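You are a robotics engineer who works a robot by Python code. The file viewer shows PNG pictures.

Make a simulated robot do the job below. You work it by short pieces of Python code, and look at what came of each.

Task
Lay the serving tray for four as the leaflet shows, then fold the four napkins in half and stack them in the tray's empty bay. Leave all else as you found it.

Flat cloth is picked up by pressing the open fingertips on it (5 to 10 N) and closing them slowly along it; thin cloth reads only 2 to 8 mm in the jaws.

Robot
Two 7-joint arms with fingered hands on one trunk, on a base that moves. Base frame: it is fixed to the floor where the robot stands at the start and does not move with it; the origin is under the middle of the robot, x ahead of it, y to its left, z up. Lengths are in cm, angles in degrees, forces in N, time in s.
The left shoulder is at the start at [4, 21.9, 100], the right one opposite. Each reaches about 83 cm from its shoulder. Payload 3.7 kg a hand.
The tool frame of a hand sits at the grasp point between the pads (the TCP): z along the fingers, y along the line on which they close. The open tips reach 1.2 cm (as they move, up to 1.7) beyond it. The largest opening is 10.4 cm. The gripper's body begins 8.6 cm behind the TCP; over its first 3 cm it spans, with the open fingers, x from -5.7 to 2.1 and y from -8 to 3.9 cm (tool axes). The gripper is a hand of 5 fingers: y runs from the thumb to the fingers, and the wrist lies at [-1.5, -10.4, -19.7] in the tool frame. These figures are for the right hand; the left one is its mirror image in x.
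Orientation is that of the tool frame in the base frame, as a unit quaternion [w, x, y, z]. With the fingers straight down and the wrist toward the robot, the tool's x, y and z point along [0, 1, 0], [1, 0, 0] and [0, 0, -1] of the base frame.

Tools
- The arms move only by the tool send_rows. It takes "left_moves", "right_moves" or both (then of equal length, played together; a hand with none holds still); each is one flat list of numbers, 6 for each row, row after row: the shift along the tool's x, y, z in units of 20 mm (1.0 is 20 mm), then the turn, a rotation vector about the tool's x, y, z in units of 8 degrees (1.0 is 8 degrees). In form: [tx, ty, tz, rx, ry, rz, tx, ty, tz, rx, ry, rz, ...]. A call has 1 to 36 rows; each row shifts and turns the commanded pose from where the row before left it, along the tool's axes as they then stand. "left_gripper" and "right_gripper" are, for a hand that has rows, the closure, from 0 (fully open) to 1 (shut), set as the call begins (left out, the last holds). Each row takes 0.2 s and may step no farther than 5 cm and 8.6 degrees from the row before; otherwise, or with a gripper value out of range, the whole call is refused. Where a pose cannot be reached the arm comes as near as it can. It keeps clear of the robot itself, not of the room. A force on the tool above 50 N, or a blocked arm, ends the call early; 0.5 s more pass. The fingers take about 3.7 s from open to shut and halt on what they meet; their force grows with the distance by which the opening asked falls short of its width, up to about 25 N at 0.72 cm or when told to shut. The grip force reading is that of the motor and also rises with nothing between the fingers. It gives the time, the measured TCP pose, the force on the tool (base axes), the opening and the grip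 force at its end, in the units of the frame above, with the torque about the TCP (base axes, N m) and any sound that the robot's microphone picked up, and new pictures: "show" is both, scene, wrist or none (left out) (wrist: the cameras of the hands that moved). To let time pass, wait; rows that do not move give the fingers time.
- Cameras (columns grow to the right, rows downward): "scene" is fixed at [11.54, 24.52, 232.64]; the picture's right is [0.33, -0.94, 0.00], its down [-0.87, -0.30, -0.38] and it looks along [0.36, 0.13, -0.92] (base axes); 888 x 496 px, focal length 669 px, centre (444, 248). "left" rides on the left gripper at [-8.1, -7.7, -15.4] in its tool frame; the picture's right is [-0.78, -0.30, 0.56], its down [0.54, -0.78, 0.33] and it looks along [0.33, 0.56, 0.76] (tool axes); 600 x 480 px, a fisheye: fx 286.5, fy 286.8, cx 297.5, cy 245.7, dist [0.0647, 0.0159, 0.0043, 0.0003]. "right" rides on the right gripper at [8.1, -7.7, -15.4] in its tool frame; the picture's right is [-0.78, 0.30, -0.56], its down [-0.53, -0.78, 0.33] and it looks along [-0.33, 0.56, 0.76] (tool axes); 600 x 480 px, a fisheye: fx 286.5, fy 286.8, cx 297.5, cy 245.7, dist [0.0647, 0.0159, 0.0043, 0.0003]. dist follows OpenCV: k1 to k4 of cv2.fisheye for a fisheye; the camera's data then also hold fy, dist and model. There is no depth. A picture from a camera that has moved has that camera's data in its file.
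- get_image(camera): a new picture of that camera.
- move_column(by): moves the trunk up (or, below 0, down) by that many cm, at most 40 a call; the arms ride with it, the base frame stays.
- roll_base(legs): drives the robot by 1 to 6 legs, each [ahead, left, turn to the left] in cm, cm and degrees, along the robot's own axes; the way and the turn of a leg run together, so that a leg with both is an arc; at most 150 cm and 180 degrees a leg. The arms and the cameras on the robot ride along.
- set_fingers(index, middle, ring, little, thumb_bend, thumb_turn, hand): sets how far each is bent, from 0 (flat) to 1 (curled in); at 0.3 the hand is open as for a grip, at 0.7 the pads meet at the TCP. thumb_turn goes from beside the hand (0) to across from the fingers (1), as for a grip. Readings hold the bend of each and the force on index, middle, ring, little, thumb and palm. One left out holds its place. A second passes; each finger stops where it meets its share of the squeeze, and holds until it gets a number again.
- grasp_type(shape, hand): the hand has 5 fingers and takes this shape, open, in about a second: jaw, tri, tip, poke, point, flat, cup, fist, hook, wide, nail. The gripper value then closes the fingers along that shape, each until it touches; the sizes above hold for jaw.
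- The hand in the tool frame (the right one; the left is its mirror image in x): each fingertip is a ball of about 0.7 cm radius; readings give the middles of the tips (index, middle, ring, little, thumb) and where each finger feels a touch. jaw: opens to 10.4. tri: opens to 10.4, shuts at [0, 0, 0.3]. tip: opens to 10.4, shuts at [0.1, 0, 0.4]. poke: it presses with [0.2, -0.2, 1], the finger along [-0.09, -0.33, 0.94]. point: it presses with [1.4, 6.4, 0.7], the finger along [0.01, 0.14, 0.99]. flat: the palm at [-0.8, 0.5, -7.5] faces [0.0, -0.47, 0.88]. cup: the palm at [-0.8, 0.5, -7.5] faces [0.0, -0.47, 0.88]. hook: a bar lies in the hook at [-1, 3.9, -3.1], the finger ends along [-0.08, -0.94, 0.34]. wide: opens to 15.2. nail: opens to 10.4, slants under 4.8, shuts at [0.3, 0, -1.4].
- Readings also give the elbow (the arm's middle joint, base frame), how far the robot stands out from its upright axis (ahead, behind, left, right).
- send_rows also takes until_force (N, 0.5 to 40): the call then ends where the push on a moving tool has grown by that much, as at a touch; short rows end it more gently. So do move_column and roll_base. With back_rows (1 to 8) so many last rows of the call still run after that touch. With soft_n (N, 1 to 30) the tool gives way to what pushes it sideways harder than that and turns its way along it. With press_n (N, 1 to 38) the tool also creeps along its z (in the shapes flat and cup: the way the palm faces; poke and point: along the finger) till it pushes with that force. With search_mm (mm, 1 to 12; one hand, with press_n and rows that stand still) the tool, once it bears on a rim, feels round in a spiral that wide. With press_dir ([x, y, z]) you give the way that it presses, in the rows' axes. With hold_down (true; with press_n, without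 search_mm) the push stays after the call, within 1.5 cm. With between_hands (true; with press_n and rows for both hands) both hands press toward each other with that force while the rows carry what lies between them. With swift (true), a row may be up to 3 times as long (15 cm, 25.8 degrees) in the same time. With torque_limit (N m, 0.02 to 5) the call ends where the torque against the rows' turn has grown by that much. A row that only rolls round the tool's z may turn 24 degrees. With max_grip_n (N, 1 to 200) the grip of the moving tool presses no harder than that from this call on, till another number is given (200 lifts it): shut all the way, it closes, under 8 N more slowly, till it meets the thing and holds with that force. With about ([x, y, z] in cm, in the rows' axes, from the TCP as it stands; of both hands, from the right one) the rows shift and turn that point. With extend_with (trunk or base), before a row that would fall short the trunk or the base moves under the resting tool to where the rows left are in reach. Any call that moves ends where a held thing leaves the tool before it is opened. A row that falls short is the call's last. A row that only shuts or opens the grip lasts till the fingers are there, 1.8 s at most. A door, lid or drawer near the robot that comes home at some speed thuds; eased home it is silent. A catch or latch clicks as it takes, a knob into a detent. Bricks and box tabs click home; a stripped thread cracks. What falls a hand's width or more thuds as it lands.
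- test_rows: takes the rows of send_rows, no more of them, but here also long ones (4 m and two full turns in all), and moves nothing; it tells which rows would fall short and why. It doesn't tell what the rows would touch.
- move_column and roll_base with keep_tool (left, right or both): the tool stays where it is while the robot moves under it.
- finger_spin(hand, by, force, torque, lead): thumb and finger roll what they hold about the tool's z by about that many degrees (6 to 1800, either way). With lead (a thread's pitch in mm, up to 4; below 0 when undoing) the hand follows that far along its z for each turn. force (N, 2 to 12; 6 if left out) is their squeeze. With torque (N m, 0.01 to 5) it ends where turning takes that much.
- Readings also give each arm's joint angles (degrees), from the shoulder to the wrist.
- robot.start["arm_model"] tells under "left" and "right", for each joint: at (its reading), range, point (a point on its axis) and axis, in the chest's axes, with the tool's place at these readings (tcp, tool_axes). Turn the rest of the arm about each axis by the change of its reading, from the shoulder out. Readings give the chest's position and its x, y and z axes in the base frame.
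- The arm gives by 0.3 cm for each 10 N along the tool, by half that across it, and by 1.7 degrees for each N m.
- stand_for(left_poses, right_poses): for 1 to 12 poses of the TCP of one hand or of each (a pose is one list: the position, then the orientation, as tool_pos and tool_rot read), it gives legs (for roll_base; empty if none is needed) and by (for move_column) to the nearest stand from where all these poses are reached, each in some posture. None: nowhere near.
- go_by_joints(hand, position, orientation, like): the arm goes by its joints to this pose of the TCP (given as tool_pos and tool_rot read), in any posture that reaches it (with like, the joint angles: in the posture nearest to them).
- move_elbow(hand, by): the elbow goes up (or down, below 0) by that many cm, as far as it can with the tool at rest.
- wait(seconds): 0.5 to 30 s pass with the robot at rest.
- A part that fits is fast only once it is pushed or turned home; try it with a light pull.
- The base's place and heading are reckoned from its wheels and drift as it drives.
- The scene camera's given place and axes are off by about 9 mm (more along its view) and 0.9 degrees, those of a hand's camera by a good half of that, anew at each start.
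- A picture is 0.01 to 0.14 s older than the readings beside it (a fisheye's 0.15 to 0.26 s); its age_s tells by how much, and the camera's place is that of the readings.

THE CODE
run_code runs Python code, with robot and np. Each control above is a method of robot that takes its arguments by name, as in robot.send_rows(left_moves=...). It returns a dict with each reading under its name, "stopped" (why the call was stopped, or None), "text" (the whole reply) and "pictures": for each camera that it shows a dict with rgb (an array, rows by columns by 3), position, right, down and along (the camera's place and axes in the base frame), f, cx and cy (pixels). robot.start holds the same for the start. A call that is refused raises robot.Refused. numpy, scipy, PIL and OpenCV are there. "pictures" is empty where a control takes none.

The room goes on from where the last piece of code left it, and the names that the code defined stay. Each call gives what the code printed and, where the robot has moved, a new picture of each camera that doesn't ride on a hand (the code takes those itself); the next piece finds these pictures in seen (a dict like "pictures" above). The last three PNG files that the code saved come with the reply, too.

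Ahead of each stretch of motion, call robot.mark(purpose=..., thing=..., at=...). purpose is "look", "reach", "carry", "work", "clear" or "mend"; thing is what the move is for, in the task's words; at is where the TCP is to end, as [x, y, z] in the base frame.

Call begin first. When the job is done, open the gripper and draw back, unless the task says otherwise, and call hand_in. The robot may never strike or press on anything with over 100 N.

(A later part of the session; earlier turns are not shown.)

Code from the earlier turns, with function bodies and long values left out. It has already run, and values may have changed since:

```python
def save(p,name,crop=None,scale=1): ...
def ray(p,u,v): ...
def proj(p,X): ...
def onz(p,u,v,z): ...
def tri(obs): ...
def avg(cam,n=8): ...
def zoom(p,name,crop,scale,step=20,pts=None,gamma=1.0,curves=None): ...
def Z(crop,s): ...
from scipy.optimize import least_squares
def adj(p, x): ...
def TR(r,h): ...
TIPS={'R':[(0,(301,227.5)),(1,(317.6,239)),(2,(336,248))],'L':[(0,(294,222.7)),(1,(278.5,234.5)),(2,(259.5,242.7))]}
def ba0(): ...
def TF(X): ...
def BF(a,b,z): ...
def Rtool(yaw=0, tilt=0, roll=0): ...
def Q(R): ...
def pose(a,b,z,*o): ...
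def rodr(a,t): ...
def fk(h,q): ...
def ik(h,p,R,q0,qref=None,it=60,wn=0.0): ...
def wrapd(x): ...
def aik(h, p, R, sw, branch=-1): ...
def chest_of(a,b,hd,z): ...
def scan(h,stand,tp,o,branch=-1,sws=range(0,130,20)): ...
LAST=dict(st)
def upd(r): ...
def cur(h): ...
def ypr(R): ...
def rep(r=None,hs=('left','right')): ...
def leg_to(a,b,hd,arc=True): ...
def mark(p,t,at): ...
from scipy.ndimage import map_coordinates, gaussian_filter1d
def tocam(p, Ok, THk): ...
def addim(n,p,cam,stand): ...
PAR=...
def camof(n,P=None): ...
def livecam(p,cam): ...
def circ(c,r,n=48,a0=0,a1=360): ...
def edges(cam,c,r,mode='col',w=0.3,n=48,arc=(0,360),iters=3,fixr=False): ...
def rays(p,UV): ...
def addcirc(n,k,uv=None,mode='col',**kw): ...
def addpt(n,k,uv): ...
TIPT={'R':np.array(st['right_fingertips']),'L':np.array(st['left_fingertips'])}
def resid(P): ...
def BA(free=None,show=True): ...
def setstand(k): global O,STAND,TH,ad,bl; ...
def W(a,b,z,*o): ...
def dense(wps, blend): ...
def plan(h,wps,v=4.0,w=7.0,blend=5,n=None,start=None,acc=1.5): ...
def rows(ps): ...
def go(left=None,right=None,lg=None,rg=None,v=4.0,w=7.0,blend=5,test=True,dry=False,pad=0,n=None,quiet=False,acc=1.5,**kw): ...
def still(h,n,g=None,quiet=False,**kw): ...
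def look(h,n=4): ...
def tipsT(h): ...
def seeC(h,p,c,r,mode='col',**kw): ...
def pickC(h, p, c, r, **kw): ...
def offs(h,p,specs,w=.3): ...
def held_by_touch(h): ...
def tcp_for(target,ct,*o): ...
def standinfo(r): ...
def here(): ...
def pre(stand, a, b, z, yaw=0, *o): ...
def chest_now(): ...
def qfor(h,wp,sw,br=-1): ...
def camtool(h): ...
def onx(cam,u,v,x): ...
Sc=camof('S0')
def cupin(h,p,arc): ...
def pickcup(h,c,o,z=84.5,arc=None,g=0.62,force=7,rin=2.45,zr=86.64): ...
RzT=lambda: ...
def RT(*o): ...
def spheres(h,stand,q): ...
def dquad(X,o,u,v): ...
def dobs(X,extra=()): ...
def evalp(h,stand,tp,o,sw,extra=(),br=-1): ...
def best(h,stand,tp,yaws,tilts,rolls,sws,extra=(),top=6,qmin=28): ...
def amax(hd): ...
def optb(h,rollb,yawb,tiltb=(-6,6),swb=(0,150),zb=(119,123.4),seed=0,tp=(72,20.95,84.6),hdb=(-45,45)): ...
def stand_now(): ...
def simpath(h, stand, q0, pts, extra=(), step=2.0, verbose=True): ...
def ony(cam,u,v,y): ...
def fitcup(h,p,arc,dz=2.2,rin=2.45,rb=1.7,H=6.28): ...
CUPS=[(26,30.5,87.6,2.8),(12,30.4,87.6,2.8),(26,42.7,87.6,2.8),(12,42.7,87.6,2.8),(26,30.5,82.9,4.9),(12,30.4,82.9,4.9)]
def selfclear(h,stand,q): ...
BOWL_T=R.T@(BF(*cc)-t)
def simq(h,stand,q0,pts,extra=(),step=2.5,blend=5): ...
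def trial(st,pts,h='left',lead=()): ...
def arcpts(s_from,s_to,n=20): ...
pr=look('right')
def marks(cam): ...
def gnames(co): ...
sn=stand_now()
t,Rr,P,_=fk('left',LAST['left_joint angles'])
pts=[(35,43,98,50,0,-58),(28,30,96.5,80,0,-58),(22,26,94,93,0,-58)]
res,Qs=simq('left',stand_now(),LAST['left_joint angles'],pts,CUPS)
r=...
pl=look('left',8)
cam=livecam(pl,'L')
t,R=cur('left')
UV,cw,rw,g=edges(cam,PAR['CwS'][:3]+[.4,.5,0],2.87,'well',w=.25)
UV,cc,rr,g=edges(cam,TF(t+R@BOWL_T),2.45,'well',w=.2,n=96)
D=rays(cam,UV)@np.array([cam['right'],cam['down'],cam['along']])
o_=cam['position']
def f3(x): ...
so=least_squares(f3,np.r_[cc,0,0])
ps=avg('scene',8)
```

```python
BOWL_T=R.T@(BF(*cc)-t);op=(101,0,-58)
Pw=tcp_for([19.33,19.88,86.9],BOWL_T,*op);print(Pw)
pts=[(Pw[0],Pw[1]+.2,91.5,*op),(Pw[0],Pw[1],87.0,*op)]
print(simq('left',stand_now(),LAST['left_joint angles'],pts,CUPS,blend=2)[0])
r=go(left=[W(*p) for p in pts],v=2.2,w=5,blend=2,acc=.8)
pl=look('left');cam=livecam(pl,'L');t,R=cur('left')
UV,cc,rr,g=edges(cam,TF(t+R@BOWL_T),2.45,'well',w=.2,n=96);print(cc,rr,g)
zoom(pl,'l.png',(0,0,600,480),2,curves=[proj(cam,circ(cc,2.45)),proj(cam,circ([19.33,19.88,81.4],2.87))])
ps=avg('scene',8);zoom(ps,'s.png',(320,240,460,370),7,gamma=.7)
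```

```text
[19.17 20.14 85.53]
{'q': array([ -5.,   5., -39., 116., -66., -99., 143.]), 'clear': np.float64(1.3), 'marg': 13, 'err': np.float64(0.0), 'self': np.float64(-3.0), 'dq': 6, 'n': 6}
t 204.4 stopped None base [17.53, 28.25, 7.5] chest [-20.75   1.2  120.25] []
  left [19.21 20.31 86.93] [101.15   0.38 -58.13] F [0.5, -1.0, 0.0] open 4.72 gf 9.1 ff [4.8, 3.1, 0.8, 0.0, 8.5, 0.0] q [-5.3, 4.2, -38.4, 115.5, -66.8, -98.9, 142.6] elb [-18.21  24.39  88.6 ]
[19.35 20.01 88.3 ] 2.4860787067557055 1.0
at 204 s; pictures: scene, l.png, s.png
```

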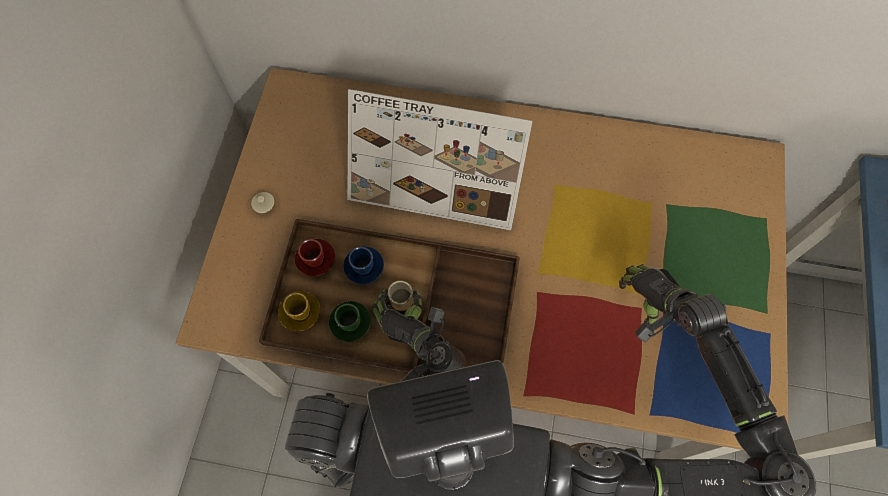

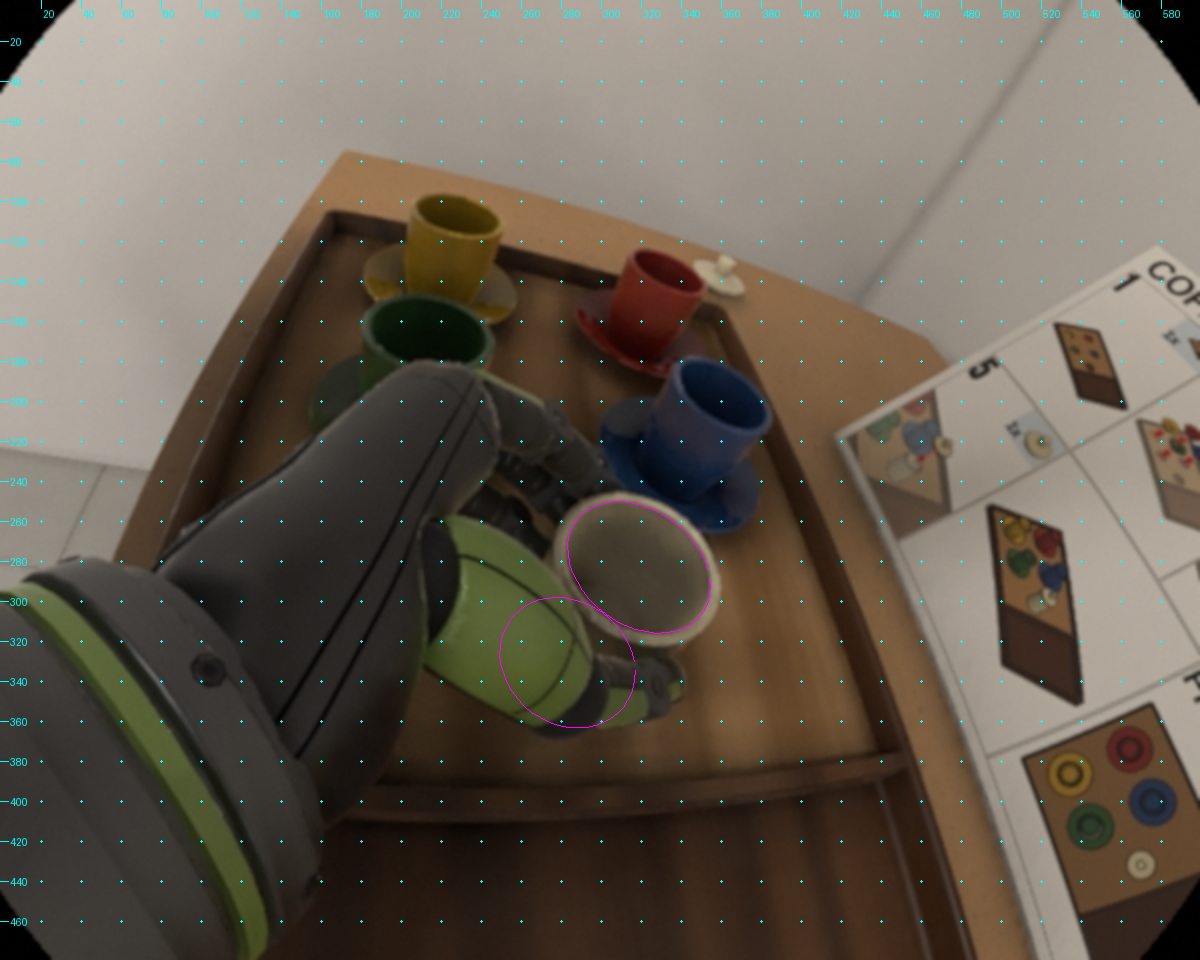

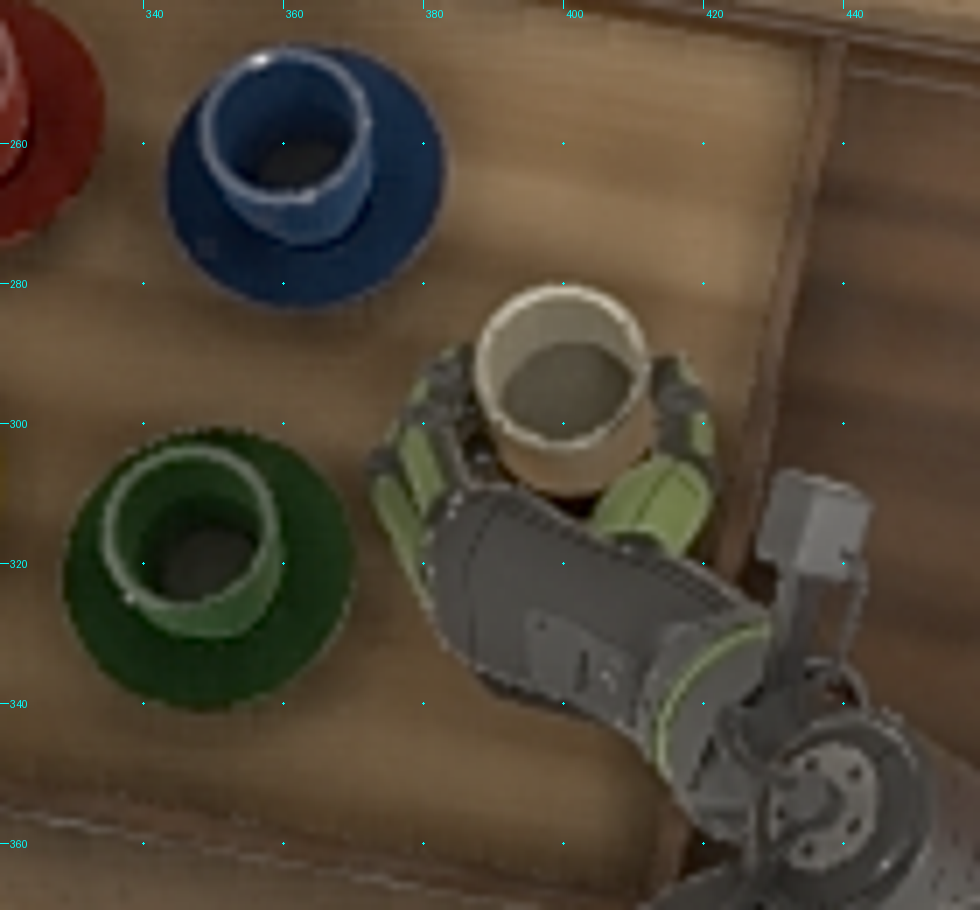

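```python
def scam(p):
    c=dict(Sc);c['rgb']=p['rgb'];return c
sc=scam(ps)
def ridge(cam,c,r,n=64,w=.25):
    img=np.asarray(cam['rgb'],float).sum(-1);c=np.array(c,float)
    for it in range(3):
        rs=np.linspace(r*(1-w),r*(1+w),41);UV=np.array([proj(cam,circ(c,x,n)) for x in rs]);v=map_coordinates(img,[UV[...,1],UV[...,0]],order=3)
        d2=-gaussian_filter1d(v,3,axis=0,order=2);d2[:4]=-1e9;d2[-4:]=-1e9;X=c+(circ(c,1,n)-c)*rs[d2.argmax(0)][:,None]
        so=least_squares(lambda x:np.hypot(X[:,0]-x[0],X[:,1]-x[1])-x[2],[c[0],c[1],r],loss='cauchy',f_scale=.06);c[:2]=so.x[:2];r=so.x[2]
    return c,r,np.mean(np.abs(so.fun)<.15)
print('bowl',ridge(sc,(18.9,19.5,88.2),2.62),'well',PAR['CwS'])
print('green cup',ridge(sc,(11.7,30.6,87.5),2.62),PAR['CwG'],'blue',ridge(sc,(25.9,30.6,87.5),2.62),PAR['CwB'])
print('well in first scene picture',edges(Sc,PAR['CwS'][:3],2.87,'well',w=.2)[1:])
```

```text
bowl (array([18.88, 19.74, 88.2 ]), np.float64(2.6195864501747708), np.float64(0.953125)) well [18.72 19.52 81.41  2.87]
green cup (array([11.62, 30.54, 87.5 ]), np.float64(2.6126342272796164), np.float64(0.984375)) [11.73 30.54 81.4   2.81] blue (array([25.75, 30.64, 87.5 ]), np.float64(2.6200264018888184), np.float64(1.0)) [25.75 30.5  81.42  2.79]
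well in first scene picture (array([18.72, 19.53, 81.41]), np.float64(2.879386684850024), np.float64(1.0))
at 204 s; pictures: none, as the robot has not moved
```

```python
T=TF(cur('left')[0])
r=go(left=[W(T[0]-.15,T[1]-.17,86.4,*op),W(T[0]-.15,T[1]-.17,84.8,*op)],v=.6,blend=.3,acc=.6,until_force=2.5)
pl=look('left');cam=livecam(pl,'L');t,R=cur('left')
UV,cc,rr,g=edges(cam,TF(t+R@BOWL_T),2.45,'well',w=.2,n=96);print(cc,rr,g,R.T@(BF(*cc)-t),BOWL_T)
ps=avg('scene',8);sc=scam(ps);print('bowl',ridge(sc,(18.8,19.5,86.85),2.62))
zoom(ps,'s.png',(360,260,440,340),10,gamma=.7,curves=[proj(sc,circ(PAR['CwS'][:3],2.87))])
```

```text
t 206.1 stopped stopped in row 5 (left hand): the force on the tool changed by as much as was asked; the commanded pose now lies on the row's line, as far along as the tool got base [17.53, 28.25, 7.5] chest [-20.73   1.2  120.18] []
  left [19.07 20.11 85.32] [101.18  -0.03 -58.06] F [0.9, -1.0, 1.4] open 4.76 gf 9.2 ff [5.1, 3.1, 0.9, 0.0, 8.7, 0.0] q [-5.7, 4.8, -38.9, 113.2, -66.0, -98.2, 145.9] elb [-18.47  24.73  88.51]
[19.36 19.89 86.69] 2.4556151508016417 1.0 [-1.29 -0.27 -0.51] [-1.22 -0.28 -0.63]
bowl (array([18.77, 19.55, 86.85]), np.float64(2.576107569203093), np.float64(1.0))
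at 206 s; pictures: scene, s.png
```

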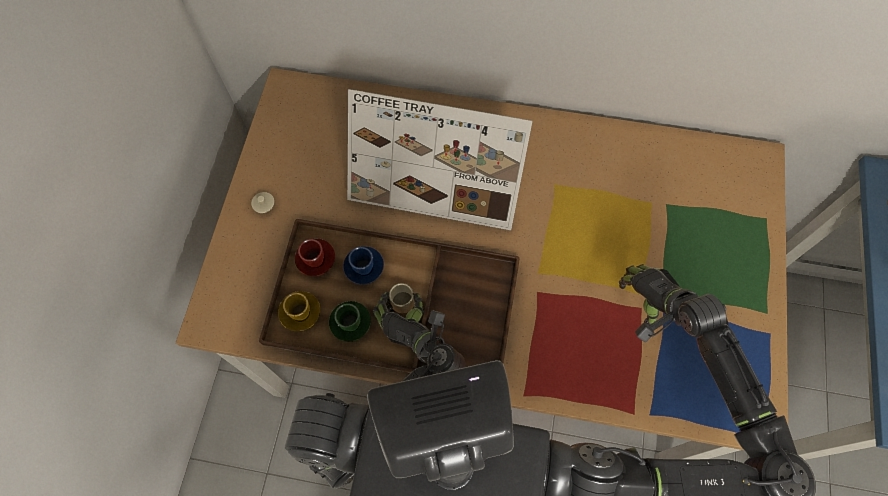

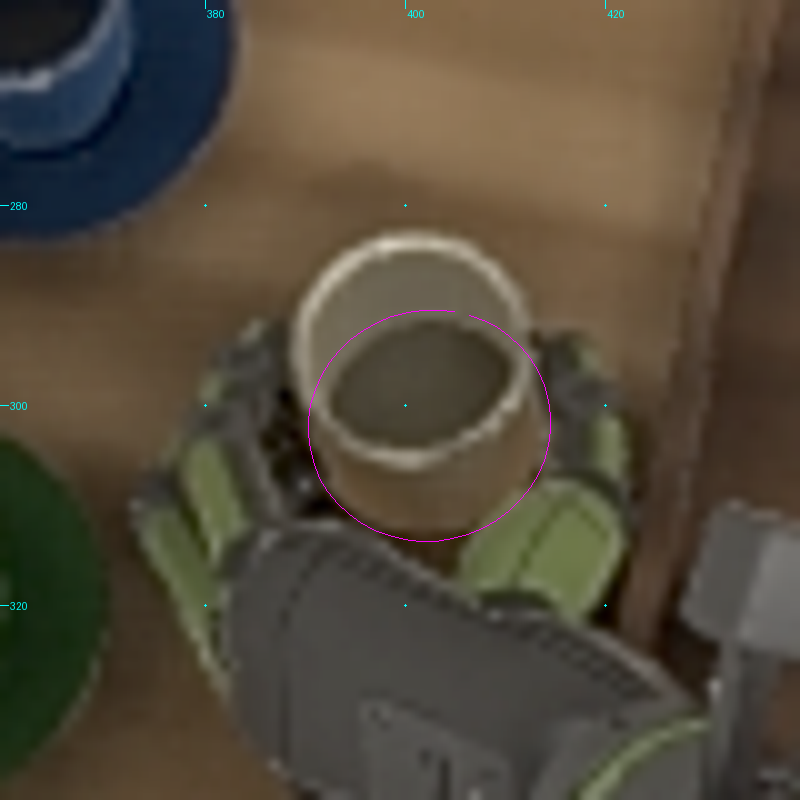

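```python
BOWL=[(18.75,19.5,86.9,2.8)];sn=stand_now()
zoom(pl,'l.png',(330,110,390,170),14,step=10,gamma=.8)
for yw in (20,35,50):
  for via in ([(27,33,98,70,0,-35),(35,52,96,yw+5,0,-5)],[(25,33,98,70,0,-20),(34,54,96,yw,0,0)]):
    res,Qs=simq('left',sn,LAST['left_joint angles'],[(18.5,20,93,100,0,-58)]+via+[(38.4,59.7,88,yw,0,0),(38.4,59.7,83.3,yw,0,0)],CUPS);print(yw,res)
    for y2 in (45,70):
        res,Q2=simq('left',sn,Qs[-1],[(38.4,59.7,92,yw,0,0),(30,42,96,(yw+y2)/2,0,0),(18.8,19.5,94,y2,0,0),(18.8,19.5,89.3,y2,0,0)],CUPS);print('      ',y2,res)
```

```text
20 {'q': array([ 48.,  41., -11.,  37.,  40., -52.,  -8.]), 'clear': np.float64(1.9), 'marg': 9, 'err': np.float64(0.0), 'self': np.float64(-3.0), 'dq': 9, 'n': 28}
       45 {'q': array([  65.,   41.,  -88.,  127.,   37., -113.,  124.]), 'clear': np.float64(4.5), 'marg': 0, 'err': np.float64(0.6), 'self': np.float64(14.1), 'dq': 16, 'n': 24}
       70 {'q': array([  80.,   33., -101.,  118.,   59., -113.,  155.]), 'clear': np.float64(4.0), 'marg': 0, 'err': np.float64(1.3), 'self': np.float64(17.6), 'dq': 20, 'n': 24}
20 {'q': array([ 47.,  38.,   0.,  37.,  31., -54., -12.]), 'clear': np.float64(1.9), 'marg': 0, 'err': np.float64(0.1), 'self': np.float64(-3.0), 'dq': 9, 'n': 29}
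       45 {'q': array([   6.,  -11.,  -15.,  127.,  -43., -108.,   36.]), 'clear': np.float64(4.5), 'marg': 0, 'err': np.float64(3.9), 'self': np.float64(-5.0), 'dq': 20, 'n': 24}
       70 {'q': array([  10.,  -22.,  -12.,  118.,  -62., -110.,   50.]), 'clear': np.float64(4.0), 'marg': 0, 'err': np.float64(1.8), 'self': np.float64(-5.5), 'dq': 17, 'n': 24}
35 {'q': array([ 46.,  39., -11.,  42.,  26., -55.,  16.]), 'clear': np.float64(1.9), 'marg': 9, 'err': np.float64(0.0), 'self': np.float64(-3.0), 'dq': 9, 'n': 26}
       45 {'q': array([  65.,   41.,  -88.,  127.,   37., -113.,  124.]), 'clear': np.float64(4.5), 'marg': 0, 'err': np.float64(0.8), 'self': np.float64(14.1), 'dq': 15, 'n': 24}
       70 {'q': array([  80.,   33., -101.,  118.,   59., -113.,  155.]), 'clear': np.float64(4.0), 'marg': 0, 'err': np.float64(1.9), 'self': np.float64(17.6), 'dq': 21, 'n': 24}
35 {'q': array([ 45.,  35.,   1.,  42.,  17., -56.,  11.]), 'clear': np.float64(1.9), 'marg': 0, 'err': np.float64(0.1), 'self': np.float64(-3.0), 'dq': 9, 'n': 28}
       45 {'q': array([   6.,  -11.,  -15.,  127.,  -43., -108.,   36.]), 'clear': np.float64(4.5), 'marg': 0, 'err': np.float64(1.7), 'self': np.float64(-5.1), 'dq': 15, 'n': 24}
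       70 {'q': array([  10.,  -22.,  -12.,  118.,  -62., -110.,   50.]), 'clear': np.float64(4.0), 'marg': 0, 'err': np.float64(1.2), 'self': np.float64(-5.5), 'dq': 14, 'n': 24}
50 {'q': array([ 47.,  37., -12.,  42.,  13., -59.,  36.]), 'clear': np.float64(1.8), 'marg': 9, 'err': np.float64(0.0), 'self': np.float64(-3.0), 'dq': 9, 'n': 26}
       45 {'q': array([  66.,   41.,  -88.,  127.,   37., -113.,  125.]), 'clear': np.float64(4.5), 'marg': 0, 'err': np.float64(1.1), 'self': np.float64(14.1), 'dq': 14, 'n': 24}
       70 {'q': array([  80.,   33., -101.,  118.,   60., -113.,  155.]), 'clear': np.float64(4.0), 'marg': 0, 'err': np.float64(2.2), 'self': np.float64(17.6), 'dq': 19, 'n': 24}
50 {'q': array([ 47.,  32.,   1.,  42.,   3., -60.,  30.]), 'clear': np.float64(1.9), 'marg': 0, 'err': np.float64(0.1), 'self': np.float64(-3.0), 'dq': 9, 'n': 28}
       45 {'q': array([   6.,  -12.,  -15.,  127.,  -43., -108.,   35.]), 'clear': np.float64(4.5), 'marg': 0, 'err': np.float64(0.9), 'self': np.float64(-5.3), 'dq': 12, 'n': 24}
       70 {'q': array([  10.,  -22.,  -12.,  118.,  -62., -110.,   50.]), 'clear': np.float64(4.0), 'marg': 0, 'err': np.float64(0.7), 'self': np.float64(-5.5), 'dq': 11, 'n': 24}
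at 206 s; pictures: l.png
```

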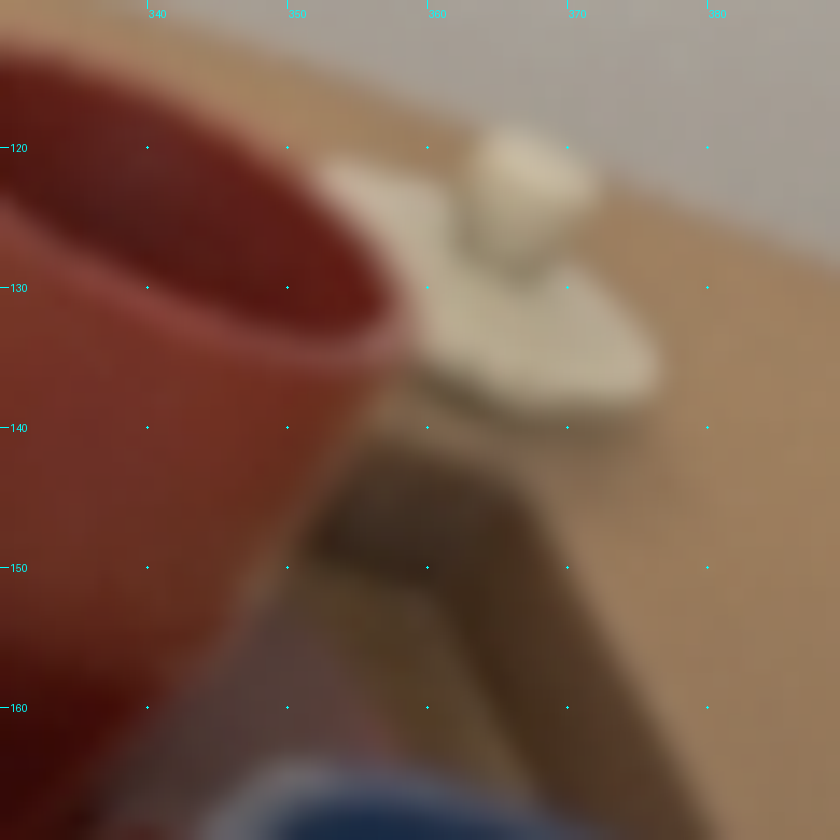

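```python
for via in ([(27,33,98,70,0,-35),(35,52,96,30,0,-5)],[(27,33,98,65,0,-45),(35,52,96,25,0,-15)]):
    yw=20
    res,Qs=simq('left',sn,LAST['left_joint angles'],[(18.5,20,93,100,0,-58)]+via+[(38.4,59.7,88,yw,0,0),(38.4,59.7,83.3,yw,0,0)],CUPS);print(yw,res)
    for y2 in (-45,-30,-15,0):
        res,Q2=simq('left',sn,Qs[-1],[(38.4,59.7,91,yw,0,0),(30,42,94.5,(yw+y2)/2,0,0),(18.8,19.5,93,y2,0,0),(18.8,19.5,89.3,y2,0,0)],CUPS);print('      ',y2,res,(fk('left',Q2[-1])[2][3]+[sn[0],sn[1],sn[3]]).round())
```

```text
20 {'q': array([ 47.,  41., -11.,  37.,  40., -52.,  -8.]), 'clear': np.float64(1.9), 'marg': 9, 'err': np.float64(0.0), 'self': np.float64(-3.0), 'dq': 9, 'n': 27}
       -45 {'q': array([ 14.,  43., -18., 125.,  54., -78.,  -5.]), 'clear': np.float64(4.9), 'marg': 18, 'err': np.float64(0.0), 'self': np.float64(13.3), 'dq': 8, 'n': 23} [-9. 44. 98.]
       -30 {'q': array([ 12.,  41., -20., 130.,  41., -81.,  12.]), 'clear': np.float64(4.7), 'marg': 13, 'err': np.float64(0.0), 'self': np.float64(13.3), 'dq': 8, 'n': 23} [-10.  43.  97.]
       -15 {'q': array([ 12.,  39., -23., 133.,  28., -87.,  29.]), 'clear': np.float64(4.7), 'marg': 10, 'err': np.float64(0.0), 'self': np.float64(14.3), 'dq': 8, 'n': 23} [-9. 42. 96.]
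       0 {'q': array([ 14.,  35., -28., 134.,  17., -96.,  43.]), 'clear': np.float64(4.4), 'marg': 9, 'err': np.float64(0.0), 'self': np.float64(12.5), 'dq': 8, 'n': 23} [-8. 41. 95.]
20 {'q': array([ 49.,  44., -22.,  37.,  48., -49.,  -5.]), 'clear': np.float64(1.9), 'marg': 7, 'err': np.float64(0.0), 'self': np.float64(-3.0), 'dq': 11, 'n': 27}
       -45 {'q': array([ 20.,  52., -29., 125.,  57., -69.,   2.]), 'clear': np.float64(4.9), 'marg': 18, 'err': np.float64(0.0), 'self': np.float64(13.3), 'dq': 8, 'n': 23} [ -8.  47. 102.]
       -30 {'q': array([ 19.,  51., -31., 130.,  44., -73.,  21.]), 'clear': np.float64(4.7), 'marg': 13, 'err': np.float64(0.0), 'self': np.float64(13.3), 'dq': 8, 'n': 23} [ -8.  47. 101.]
       -15 {'q': array([ 19.,  48., -34., 133.,  31., -81.,  38.]), 'clear': np.float64(4.7), 'marg': 10, 'err': np.float64(0.0), 'self': np.float64(14.5), 'dq': 8, 'n': 23} [ -8.  46. 100.]
       0 {'q': array([ 21.,  44., -38., 134.,  21., -92.,  53.]), 'clear': np.float64(4.4), 'marg': 9, 'err': np.float64(0.0), 'self': np.float64(13.0), 'dq': 8, 'n': 23} [-7. 44. 99.]
at 206 s; pictures: none, as the robot has not moved
```

```python
T=TF(cur('left')[0])
mark('clear','sugar bowl',(T[0]-.6,T[1],93))
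r=still('left',2,g=0.31);print(tipsT('left'))
if r['left_grasp_force']<1:
    mark('reach','sugar bowl lid',(38.4,59.7,83.5))
    r=go(left=[W(T[0]-.6,T[1]-.1,93.5,100,0,-58),W(27,33,98,65,0,-45),W(35,52,96,25,0,-15),W(38.3,59.5,88.5,20,0,0)],v=3.5,w=6.5,blend=3,acc=1.0)
    pl=look('left');cam=livecam(pl,'L')
    UV,cl,rl,g=edges(cam,PAR['Clid'][:3],PAR['Clid'][3],'col',w=.25);print(cl,rl,g,PAR['Clid'],PAR['Pknob'])
    zoom(pl,'l.png',(220,220,420,420),6,curves=[proj(cam,circ(cl,rl)),proj(cam,circ([cl[0],cl[1],83.7],.75)),proj(cam,circ([cl[0],cl[1],82.2],.75))])
    ps=avg('scene',8);sc=scam(ps);print('bowl',ridge(sc,(18.8,19.5,86.85),2.62));zoom(ps,'s.png',(250,210,450,380),6,gamma=.8)
```

```text
t 207.2 stopped None base [17.53, 28.25, 7.5] chest [-20.74   1.2  120.18] []
  left [19.05 20.11 85.32] [101.18  -0.03 -58.06] F [0.7, -0.9, 0.9] open 7.17 gf 0.0 ff [0.1, 0.0, 0.1, 0.0, 0.0, 0.1] q [-5.7, 4.8, -38.9, 113.2, -66.1, -98.2, 146.0] elb [-18.47  24.73  88.51]
[[18.85 24.48 85.6 ]
 [17.96 24.24 84.2 ]
 [16.73 24.02 83.02]
 [14.96 23.82 82.44]
 [20.13 15.87 85.18]]
t 212.6 stopped None base [17.53, 28.25, 7.5] chest [-20.59   1.44 120.31] []
  left [38.44 59.5  88.35] [19.71 -0.1  -0.06] F [0.0, 0.2, -0.2] open 7.1 gf 0.0 ff [0.0, 0.0, 0.0, 0.0, 0.0, 0.0] q [48.5, 47.5, -20.4, 47.0, 46.1, -57.7, 0.2] elb [  0.74  46.25 107.2 ]
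[38.65 60.31 81.52] 2.9602177300264683 1.0 [38.38 59.69 81.52  2.92] [38.3  59.62 83.74]
bowl (array([18.75, 19.53, 86.85]), np.float64(2.617008407100128), np.float64(1.0))
at 213 s; pictures: scene, l.png, s.png
```

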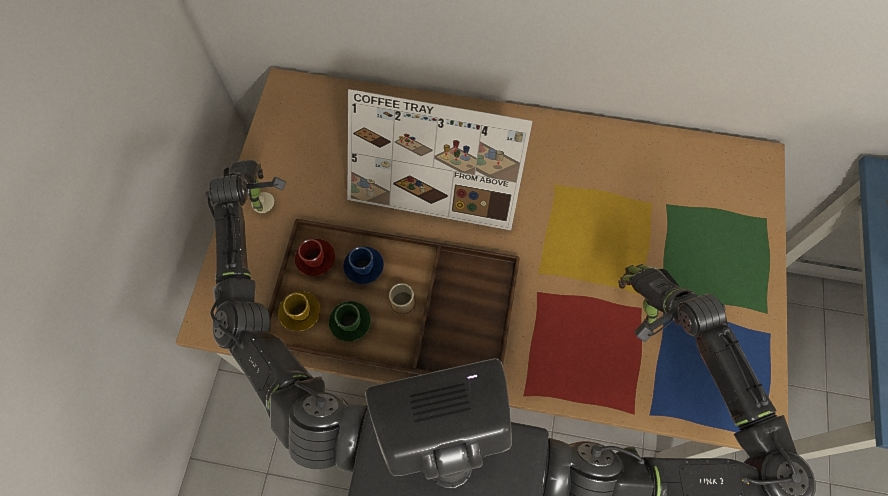

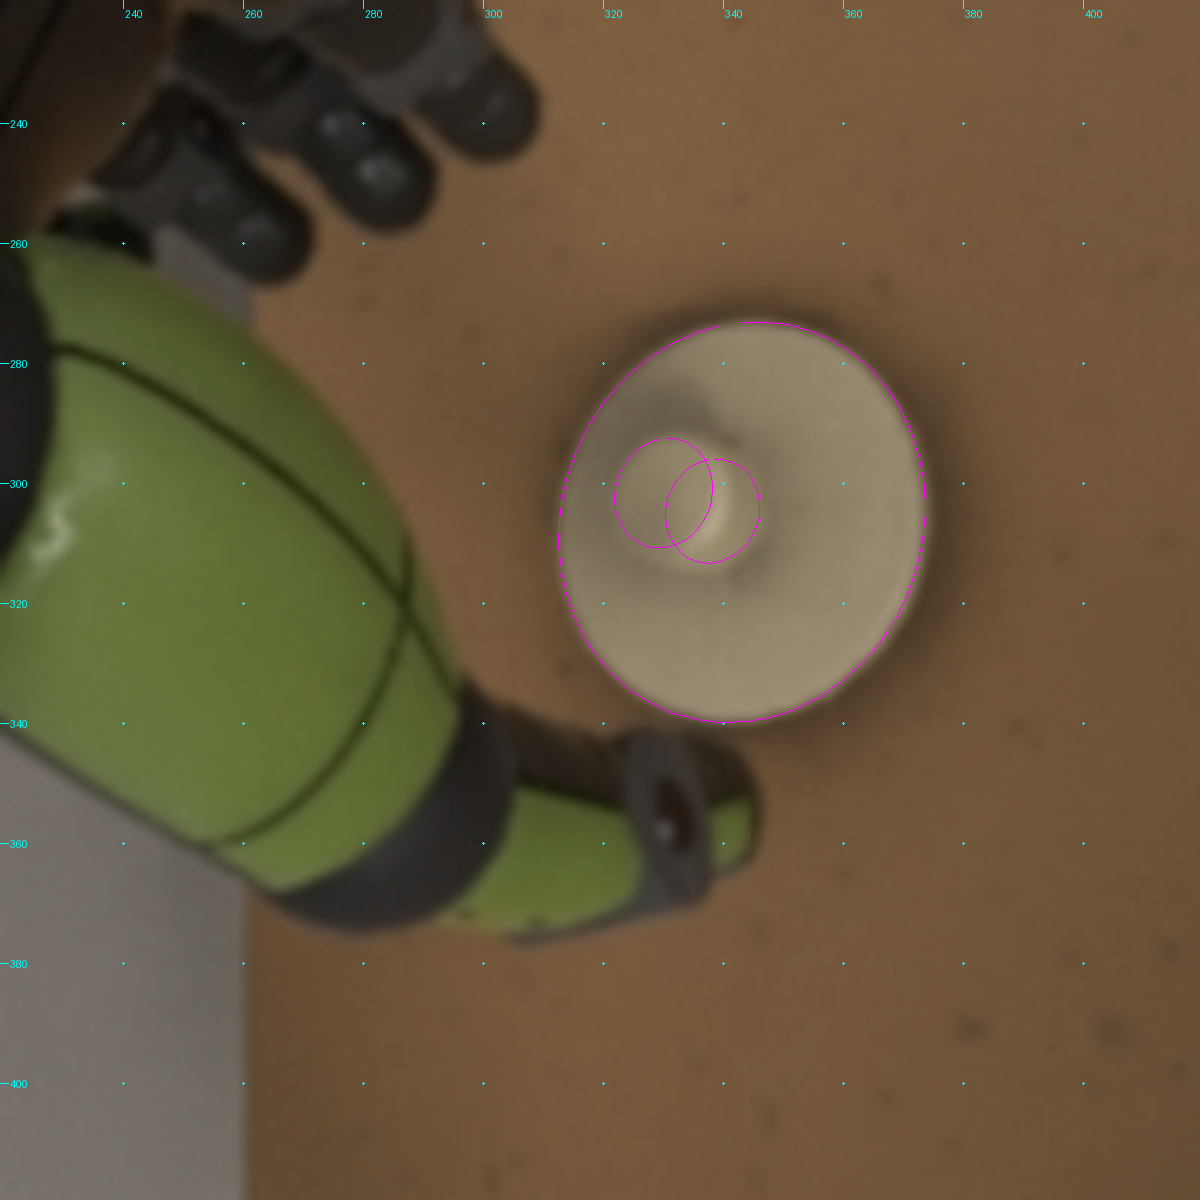

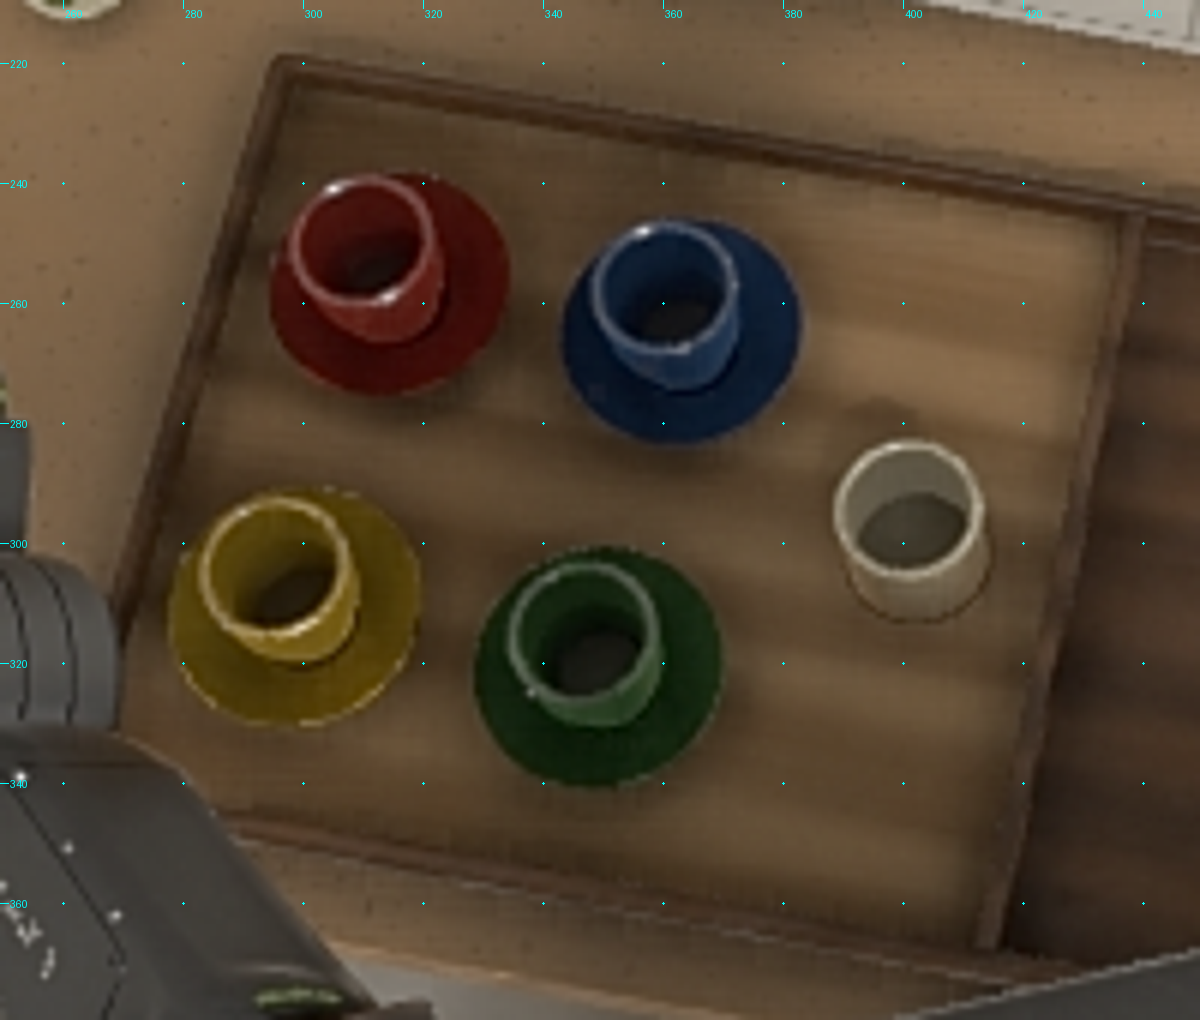

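```python
ol=(20,0,0)
P=tcp_for([38.6,60.2,83.65],np.array([0.2,0,0]),*ol);print(P)
r=go(left=[W(P[0],P[1],86,*ol),W(*P,*ol)],lg=0.62,v=1.2,blend=1,acc=.8,until_force=2.5)
pl=look('left');cam=livecam(pl,'L');print(tipsT('left'))
UV,cl,rl,g=edges(cam,[38.6,60.2,81.6],2.92,'col',w=.2,arc=(200,380));print(cl,rl,g,cam['position']+(cl-cam['position'])*2.92/rl)
zoom(pl,'l.png',(240,220,400,380),7,curves=[proj(cam,circ(cl,rl)),proj(cam,circ([cl[0],cl[1],83.7],.8)),proj(cam,circ([cl[0],cl[1],82.3],.8))],pts=proj(cam,tipsT('left')))
```

```text
[38.67 60.01 83.65]
t 215.1 stopped None base [17.53, 28.25, 7.5] chest [-20.59   1.44 120.31] []
  left [38.67 59.9  83.62] [20.12 -0.14 -0.22] F [0.3, 0.0, -0.2] open 4.03 gf 0.1 ff [0.1, 0.0, 0.1, 0.1, 0.0, 0.0] q [49.2, 43.6, -20.3, 36.7, 46.5, -50.3, -4.9] elb [  2.09  44.76 106.4 ]
[[41.45 60.29 83.26]
 [40.82 61.82 83.22]
 [40.32 63.46 83.58]
 [39.97 64.86 84.79]
 [36.08 58.97 83.41]]
[38.7 60.1 81.6] 2.9391836398070765 0.9583333333333334 [38.67 60.03 81.72]
at 215 s; pictures: scene, l.png
```

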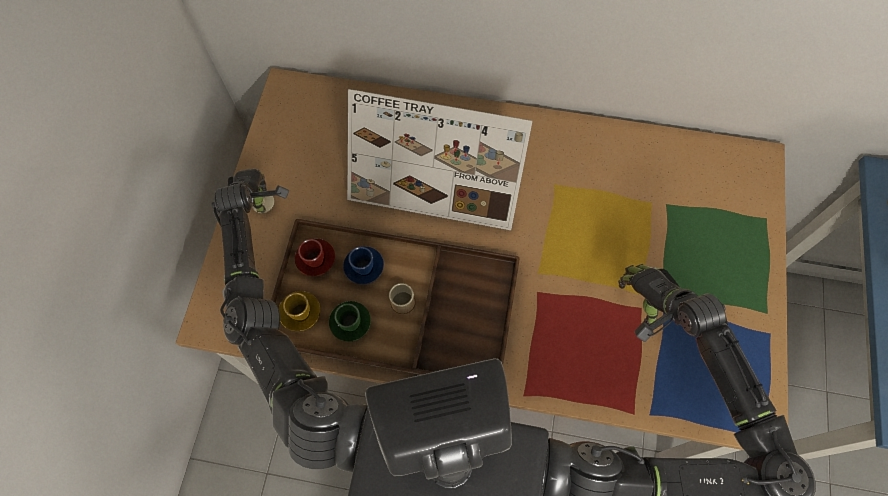

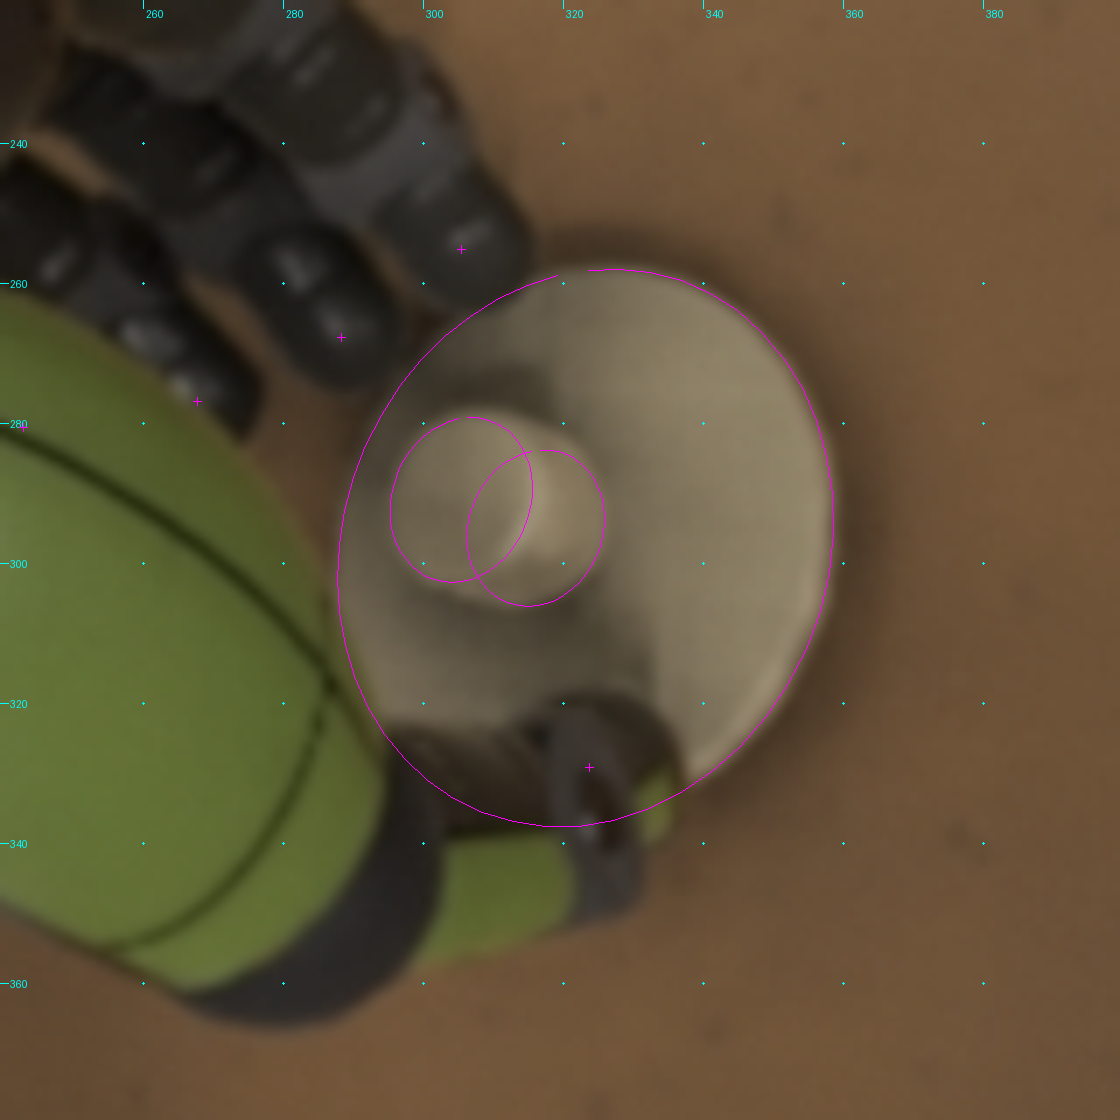

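```python
r=go(left=[W(38.72,59.92,83.33,*ol)],lg=0.97,max_grip_n=6,pad=3,v=.5)
print(r['left_fingertips'],r['left_touch'],tipsT('left'))
pl=look('left');cam=livecam(pl,'L')
UV,cl,rl,g=edges(cam,[38.7,60.05,81.7],2.92,'col',w=.2,arc=(220,380));print(cl,rl,g,cam['position']+(cl-cam['position'])*2.92/rl)
zoom(pl,'l.png',(240,220,400,380),7,curves=[proj(cam,circ(cl,rl)),proj(cam,circ([cl[0],cl[1],83.75],.85))],pts=proj(cam,tipsT('left')))
```

```text
t 216.3 stopped None base [17.53, 28.25, 7.5] chest [-20.59   1.43 120.31] []
  left [38.74 59.93 83.35] [20.12 -0.14 -0.22] F [0.1, 0.6, 0.7] open 1.23 gf 0.1 ff [0.1, 1.4, 0.0, 0.0, 1.2, 0.1] q [49.4, 43.3, -20.3, 35.8, 46.6, -49.8, -5.4] elb [  2.23  44.53 106.5 ]
[[-0.64, 1.23, 0.38], [1.2, 1.21, 0.52], [2.77, 1.0, 0.13], [4.25, 1.21, -1.14], [-0.03, -1.59, 0.27]] [None, [0.84, 0.73, 0.48], None, None, [0.14, -0.87, 0.33]] [[40.12 59.75 82.97]
 [39.46 61.47 82.82]
 [38.73 62.88 83.21]
 [38.42 64.34 84.47]
 [37.26 59.36 83.08]]
[38.62 60.03 81.7 ] 2.843134262249712 0.9791666666666666 [38.75 60.3  81.23]
at 216 s; pictures: scene, l.png
```

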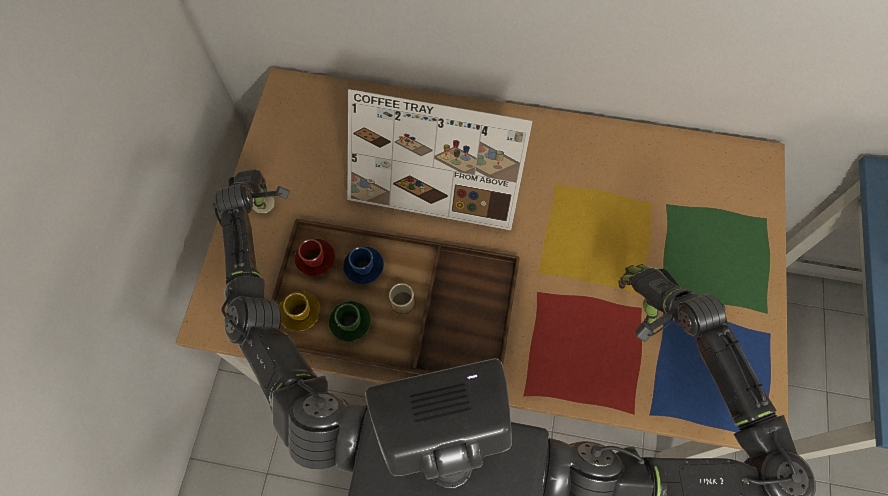

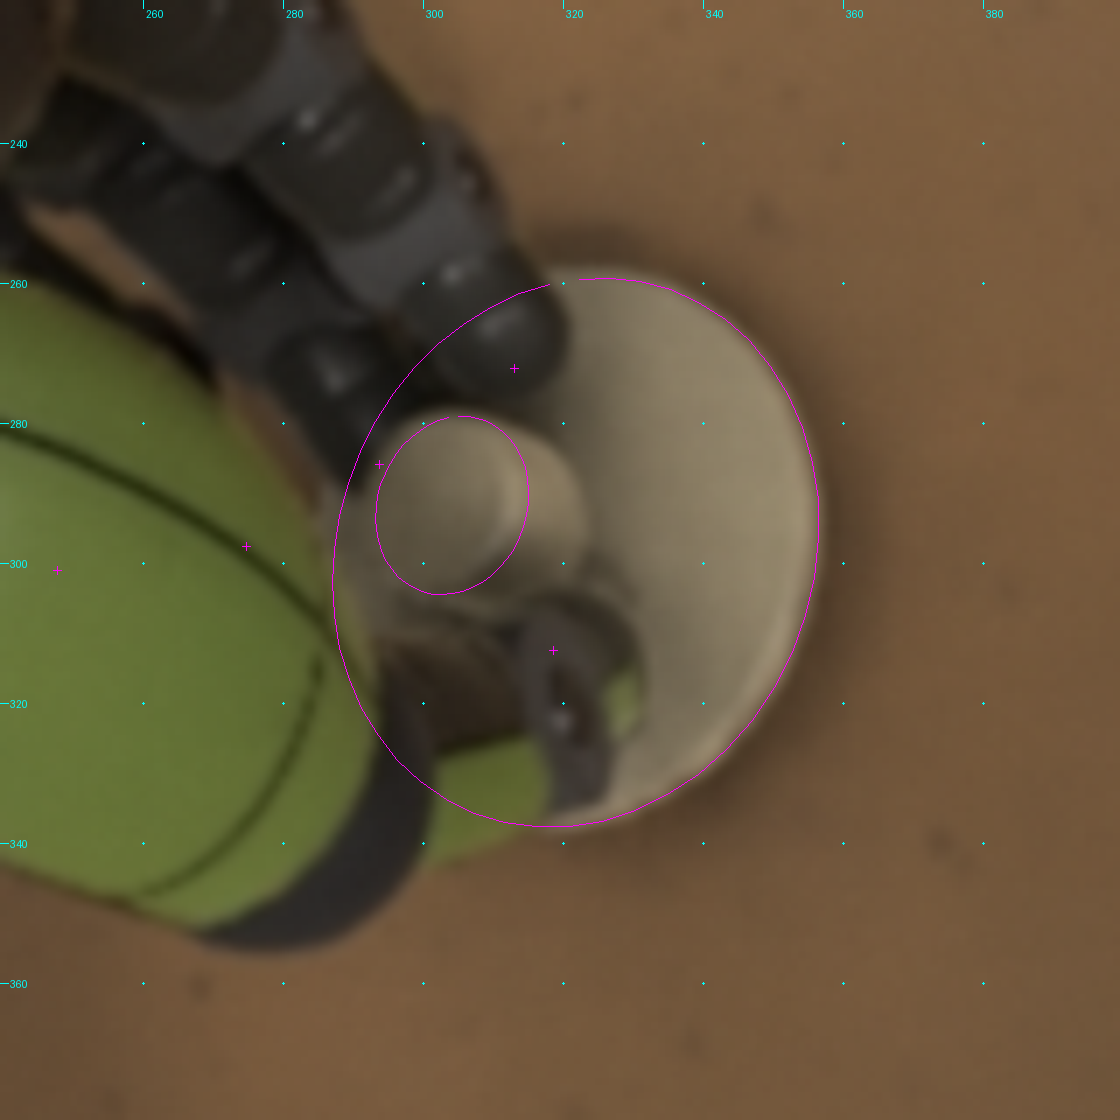

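```python
r=still('left',2,g=1.0,max_grip_n=6);print(r['left_fingertips'],r['left_touch'])
if r['left_grasp_force']>4:
    mark('carry','sugar bowl lid',(18.8,19.5,89.0))
    o2=(-30,0,0)
    pts=[(38.7,59.9,91,20,0,0),(30,42,95,-5,0,0),(20.5,25.5,94,*o2)]
    print(simq('left',stand_now(),LAST['left_joint angles'],pts,CUPS)[0])
    r=go(left=[W(*p) for p in pts],v=3.2,w=6,blend=3,acc=.8);print(r['left_touch'])
    pl=look('left',8);cam=livecam(pl,'L');t,R=cur('left')
    UV,cl,rl,g=edges(cam,TF(t+R@np.array([.3,0,1.7])),2.92,'col',w=.2,arc=(170,330));print(cl,rl,g,cam['position']+(cl-cam['position'])*2.92/rl)
    UV,cb,rb,g=edges(cam,(18.9,19.8,86.85),2.45,'well',w=.3);print(cb,rb,g,cam['position']+(cb-cam['position'])*2.45/rb)
    zoom(pl,'l.png',(220,200,500,440),4,curves=[proj(cam,circ(cl,rl)),proj(cam,circ(cb,rb))])
```

```text
t 217.2 stopped None base [17.53, 28.25, 7.5] chest [-20.59   1.43 120.31] []
  left [38.72 59.95 83.35] [20.12 -0.14 -0.22] F [0.1, 0.4, 0.2] open 0.94 gf 4.6 ff [2.0, 2.5, 0.0, 0.1, 4.3, 0.0] q [49.4, 43.3, -20.3, 35.8, 46.6, -49.8, -5.4] elb [  2.24  44.53 106.41]
[[-0.58, 1.12, 0.43], [1.08, 1.23, 0.35], [2.81, 0.54, 0.09], [4.23, 0.67, -1.23], [-0.04, -1.44, 0.25]] [[-0.26, 0.71, 0.34], [0.77, 0.73, 0.41], None, None, [0.13, -0.88, 0.28]]
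{'q': array([ 19.,  58., -19., 127.,  58., -74.,  13.]), 'clear': np.float64(5.3), 'marg': 17, 'err': np.float64(0.0), 'self': np.float64(16.0), 'dq': 8, 'n': 20}
t 222.2 stopped None base [17.53, 28.25, 7.5] chest [-20.67   1.37 120.27] []
  left [20.39 25.49 93.71] [-30.2   -0.22   0.29] F [0.1, 0.1, -0.3] open 1.05 gf 5.7 ff [2.0, 4.0, 0.0, 0.0, 5.5, 0.0] q [20.0, 59.0, -20.8, 127.0, 58.2, -72.7, 13.8] elb [ -9.33  50.15 105.  ]
[[-0.31, 0.66, 0.4], [0.82, 0.7, 0.37], None, None, [0.15, -0.89, 0.3]]
[20.51 25.82 92.01] 2.9575853042348754 0.9583333333333334 [20.38 25.78 92.23]
[19.17 20.05 86.85] 2.4152452659250776 1.0 [19.31 20.01 86.53]
at 222 s; pictures: scene, l.png
```

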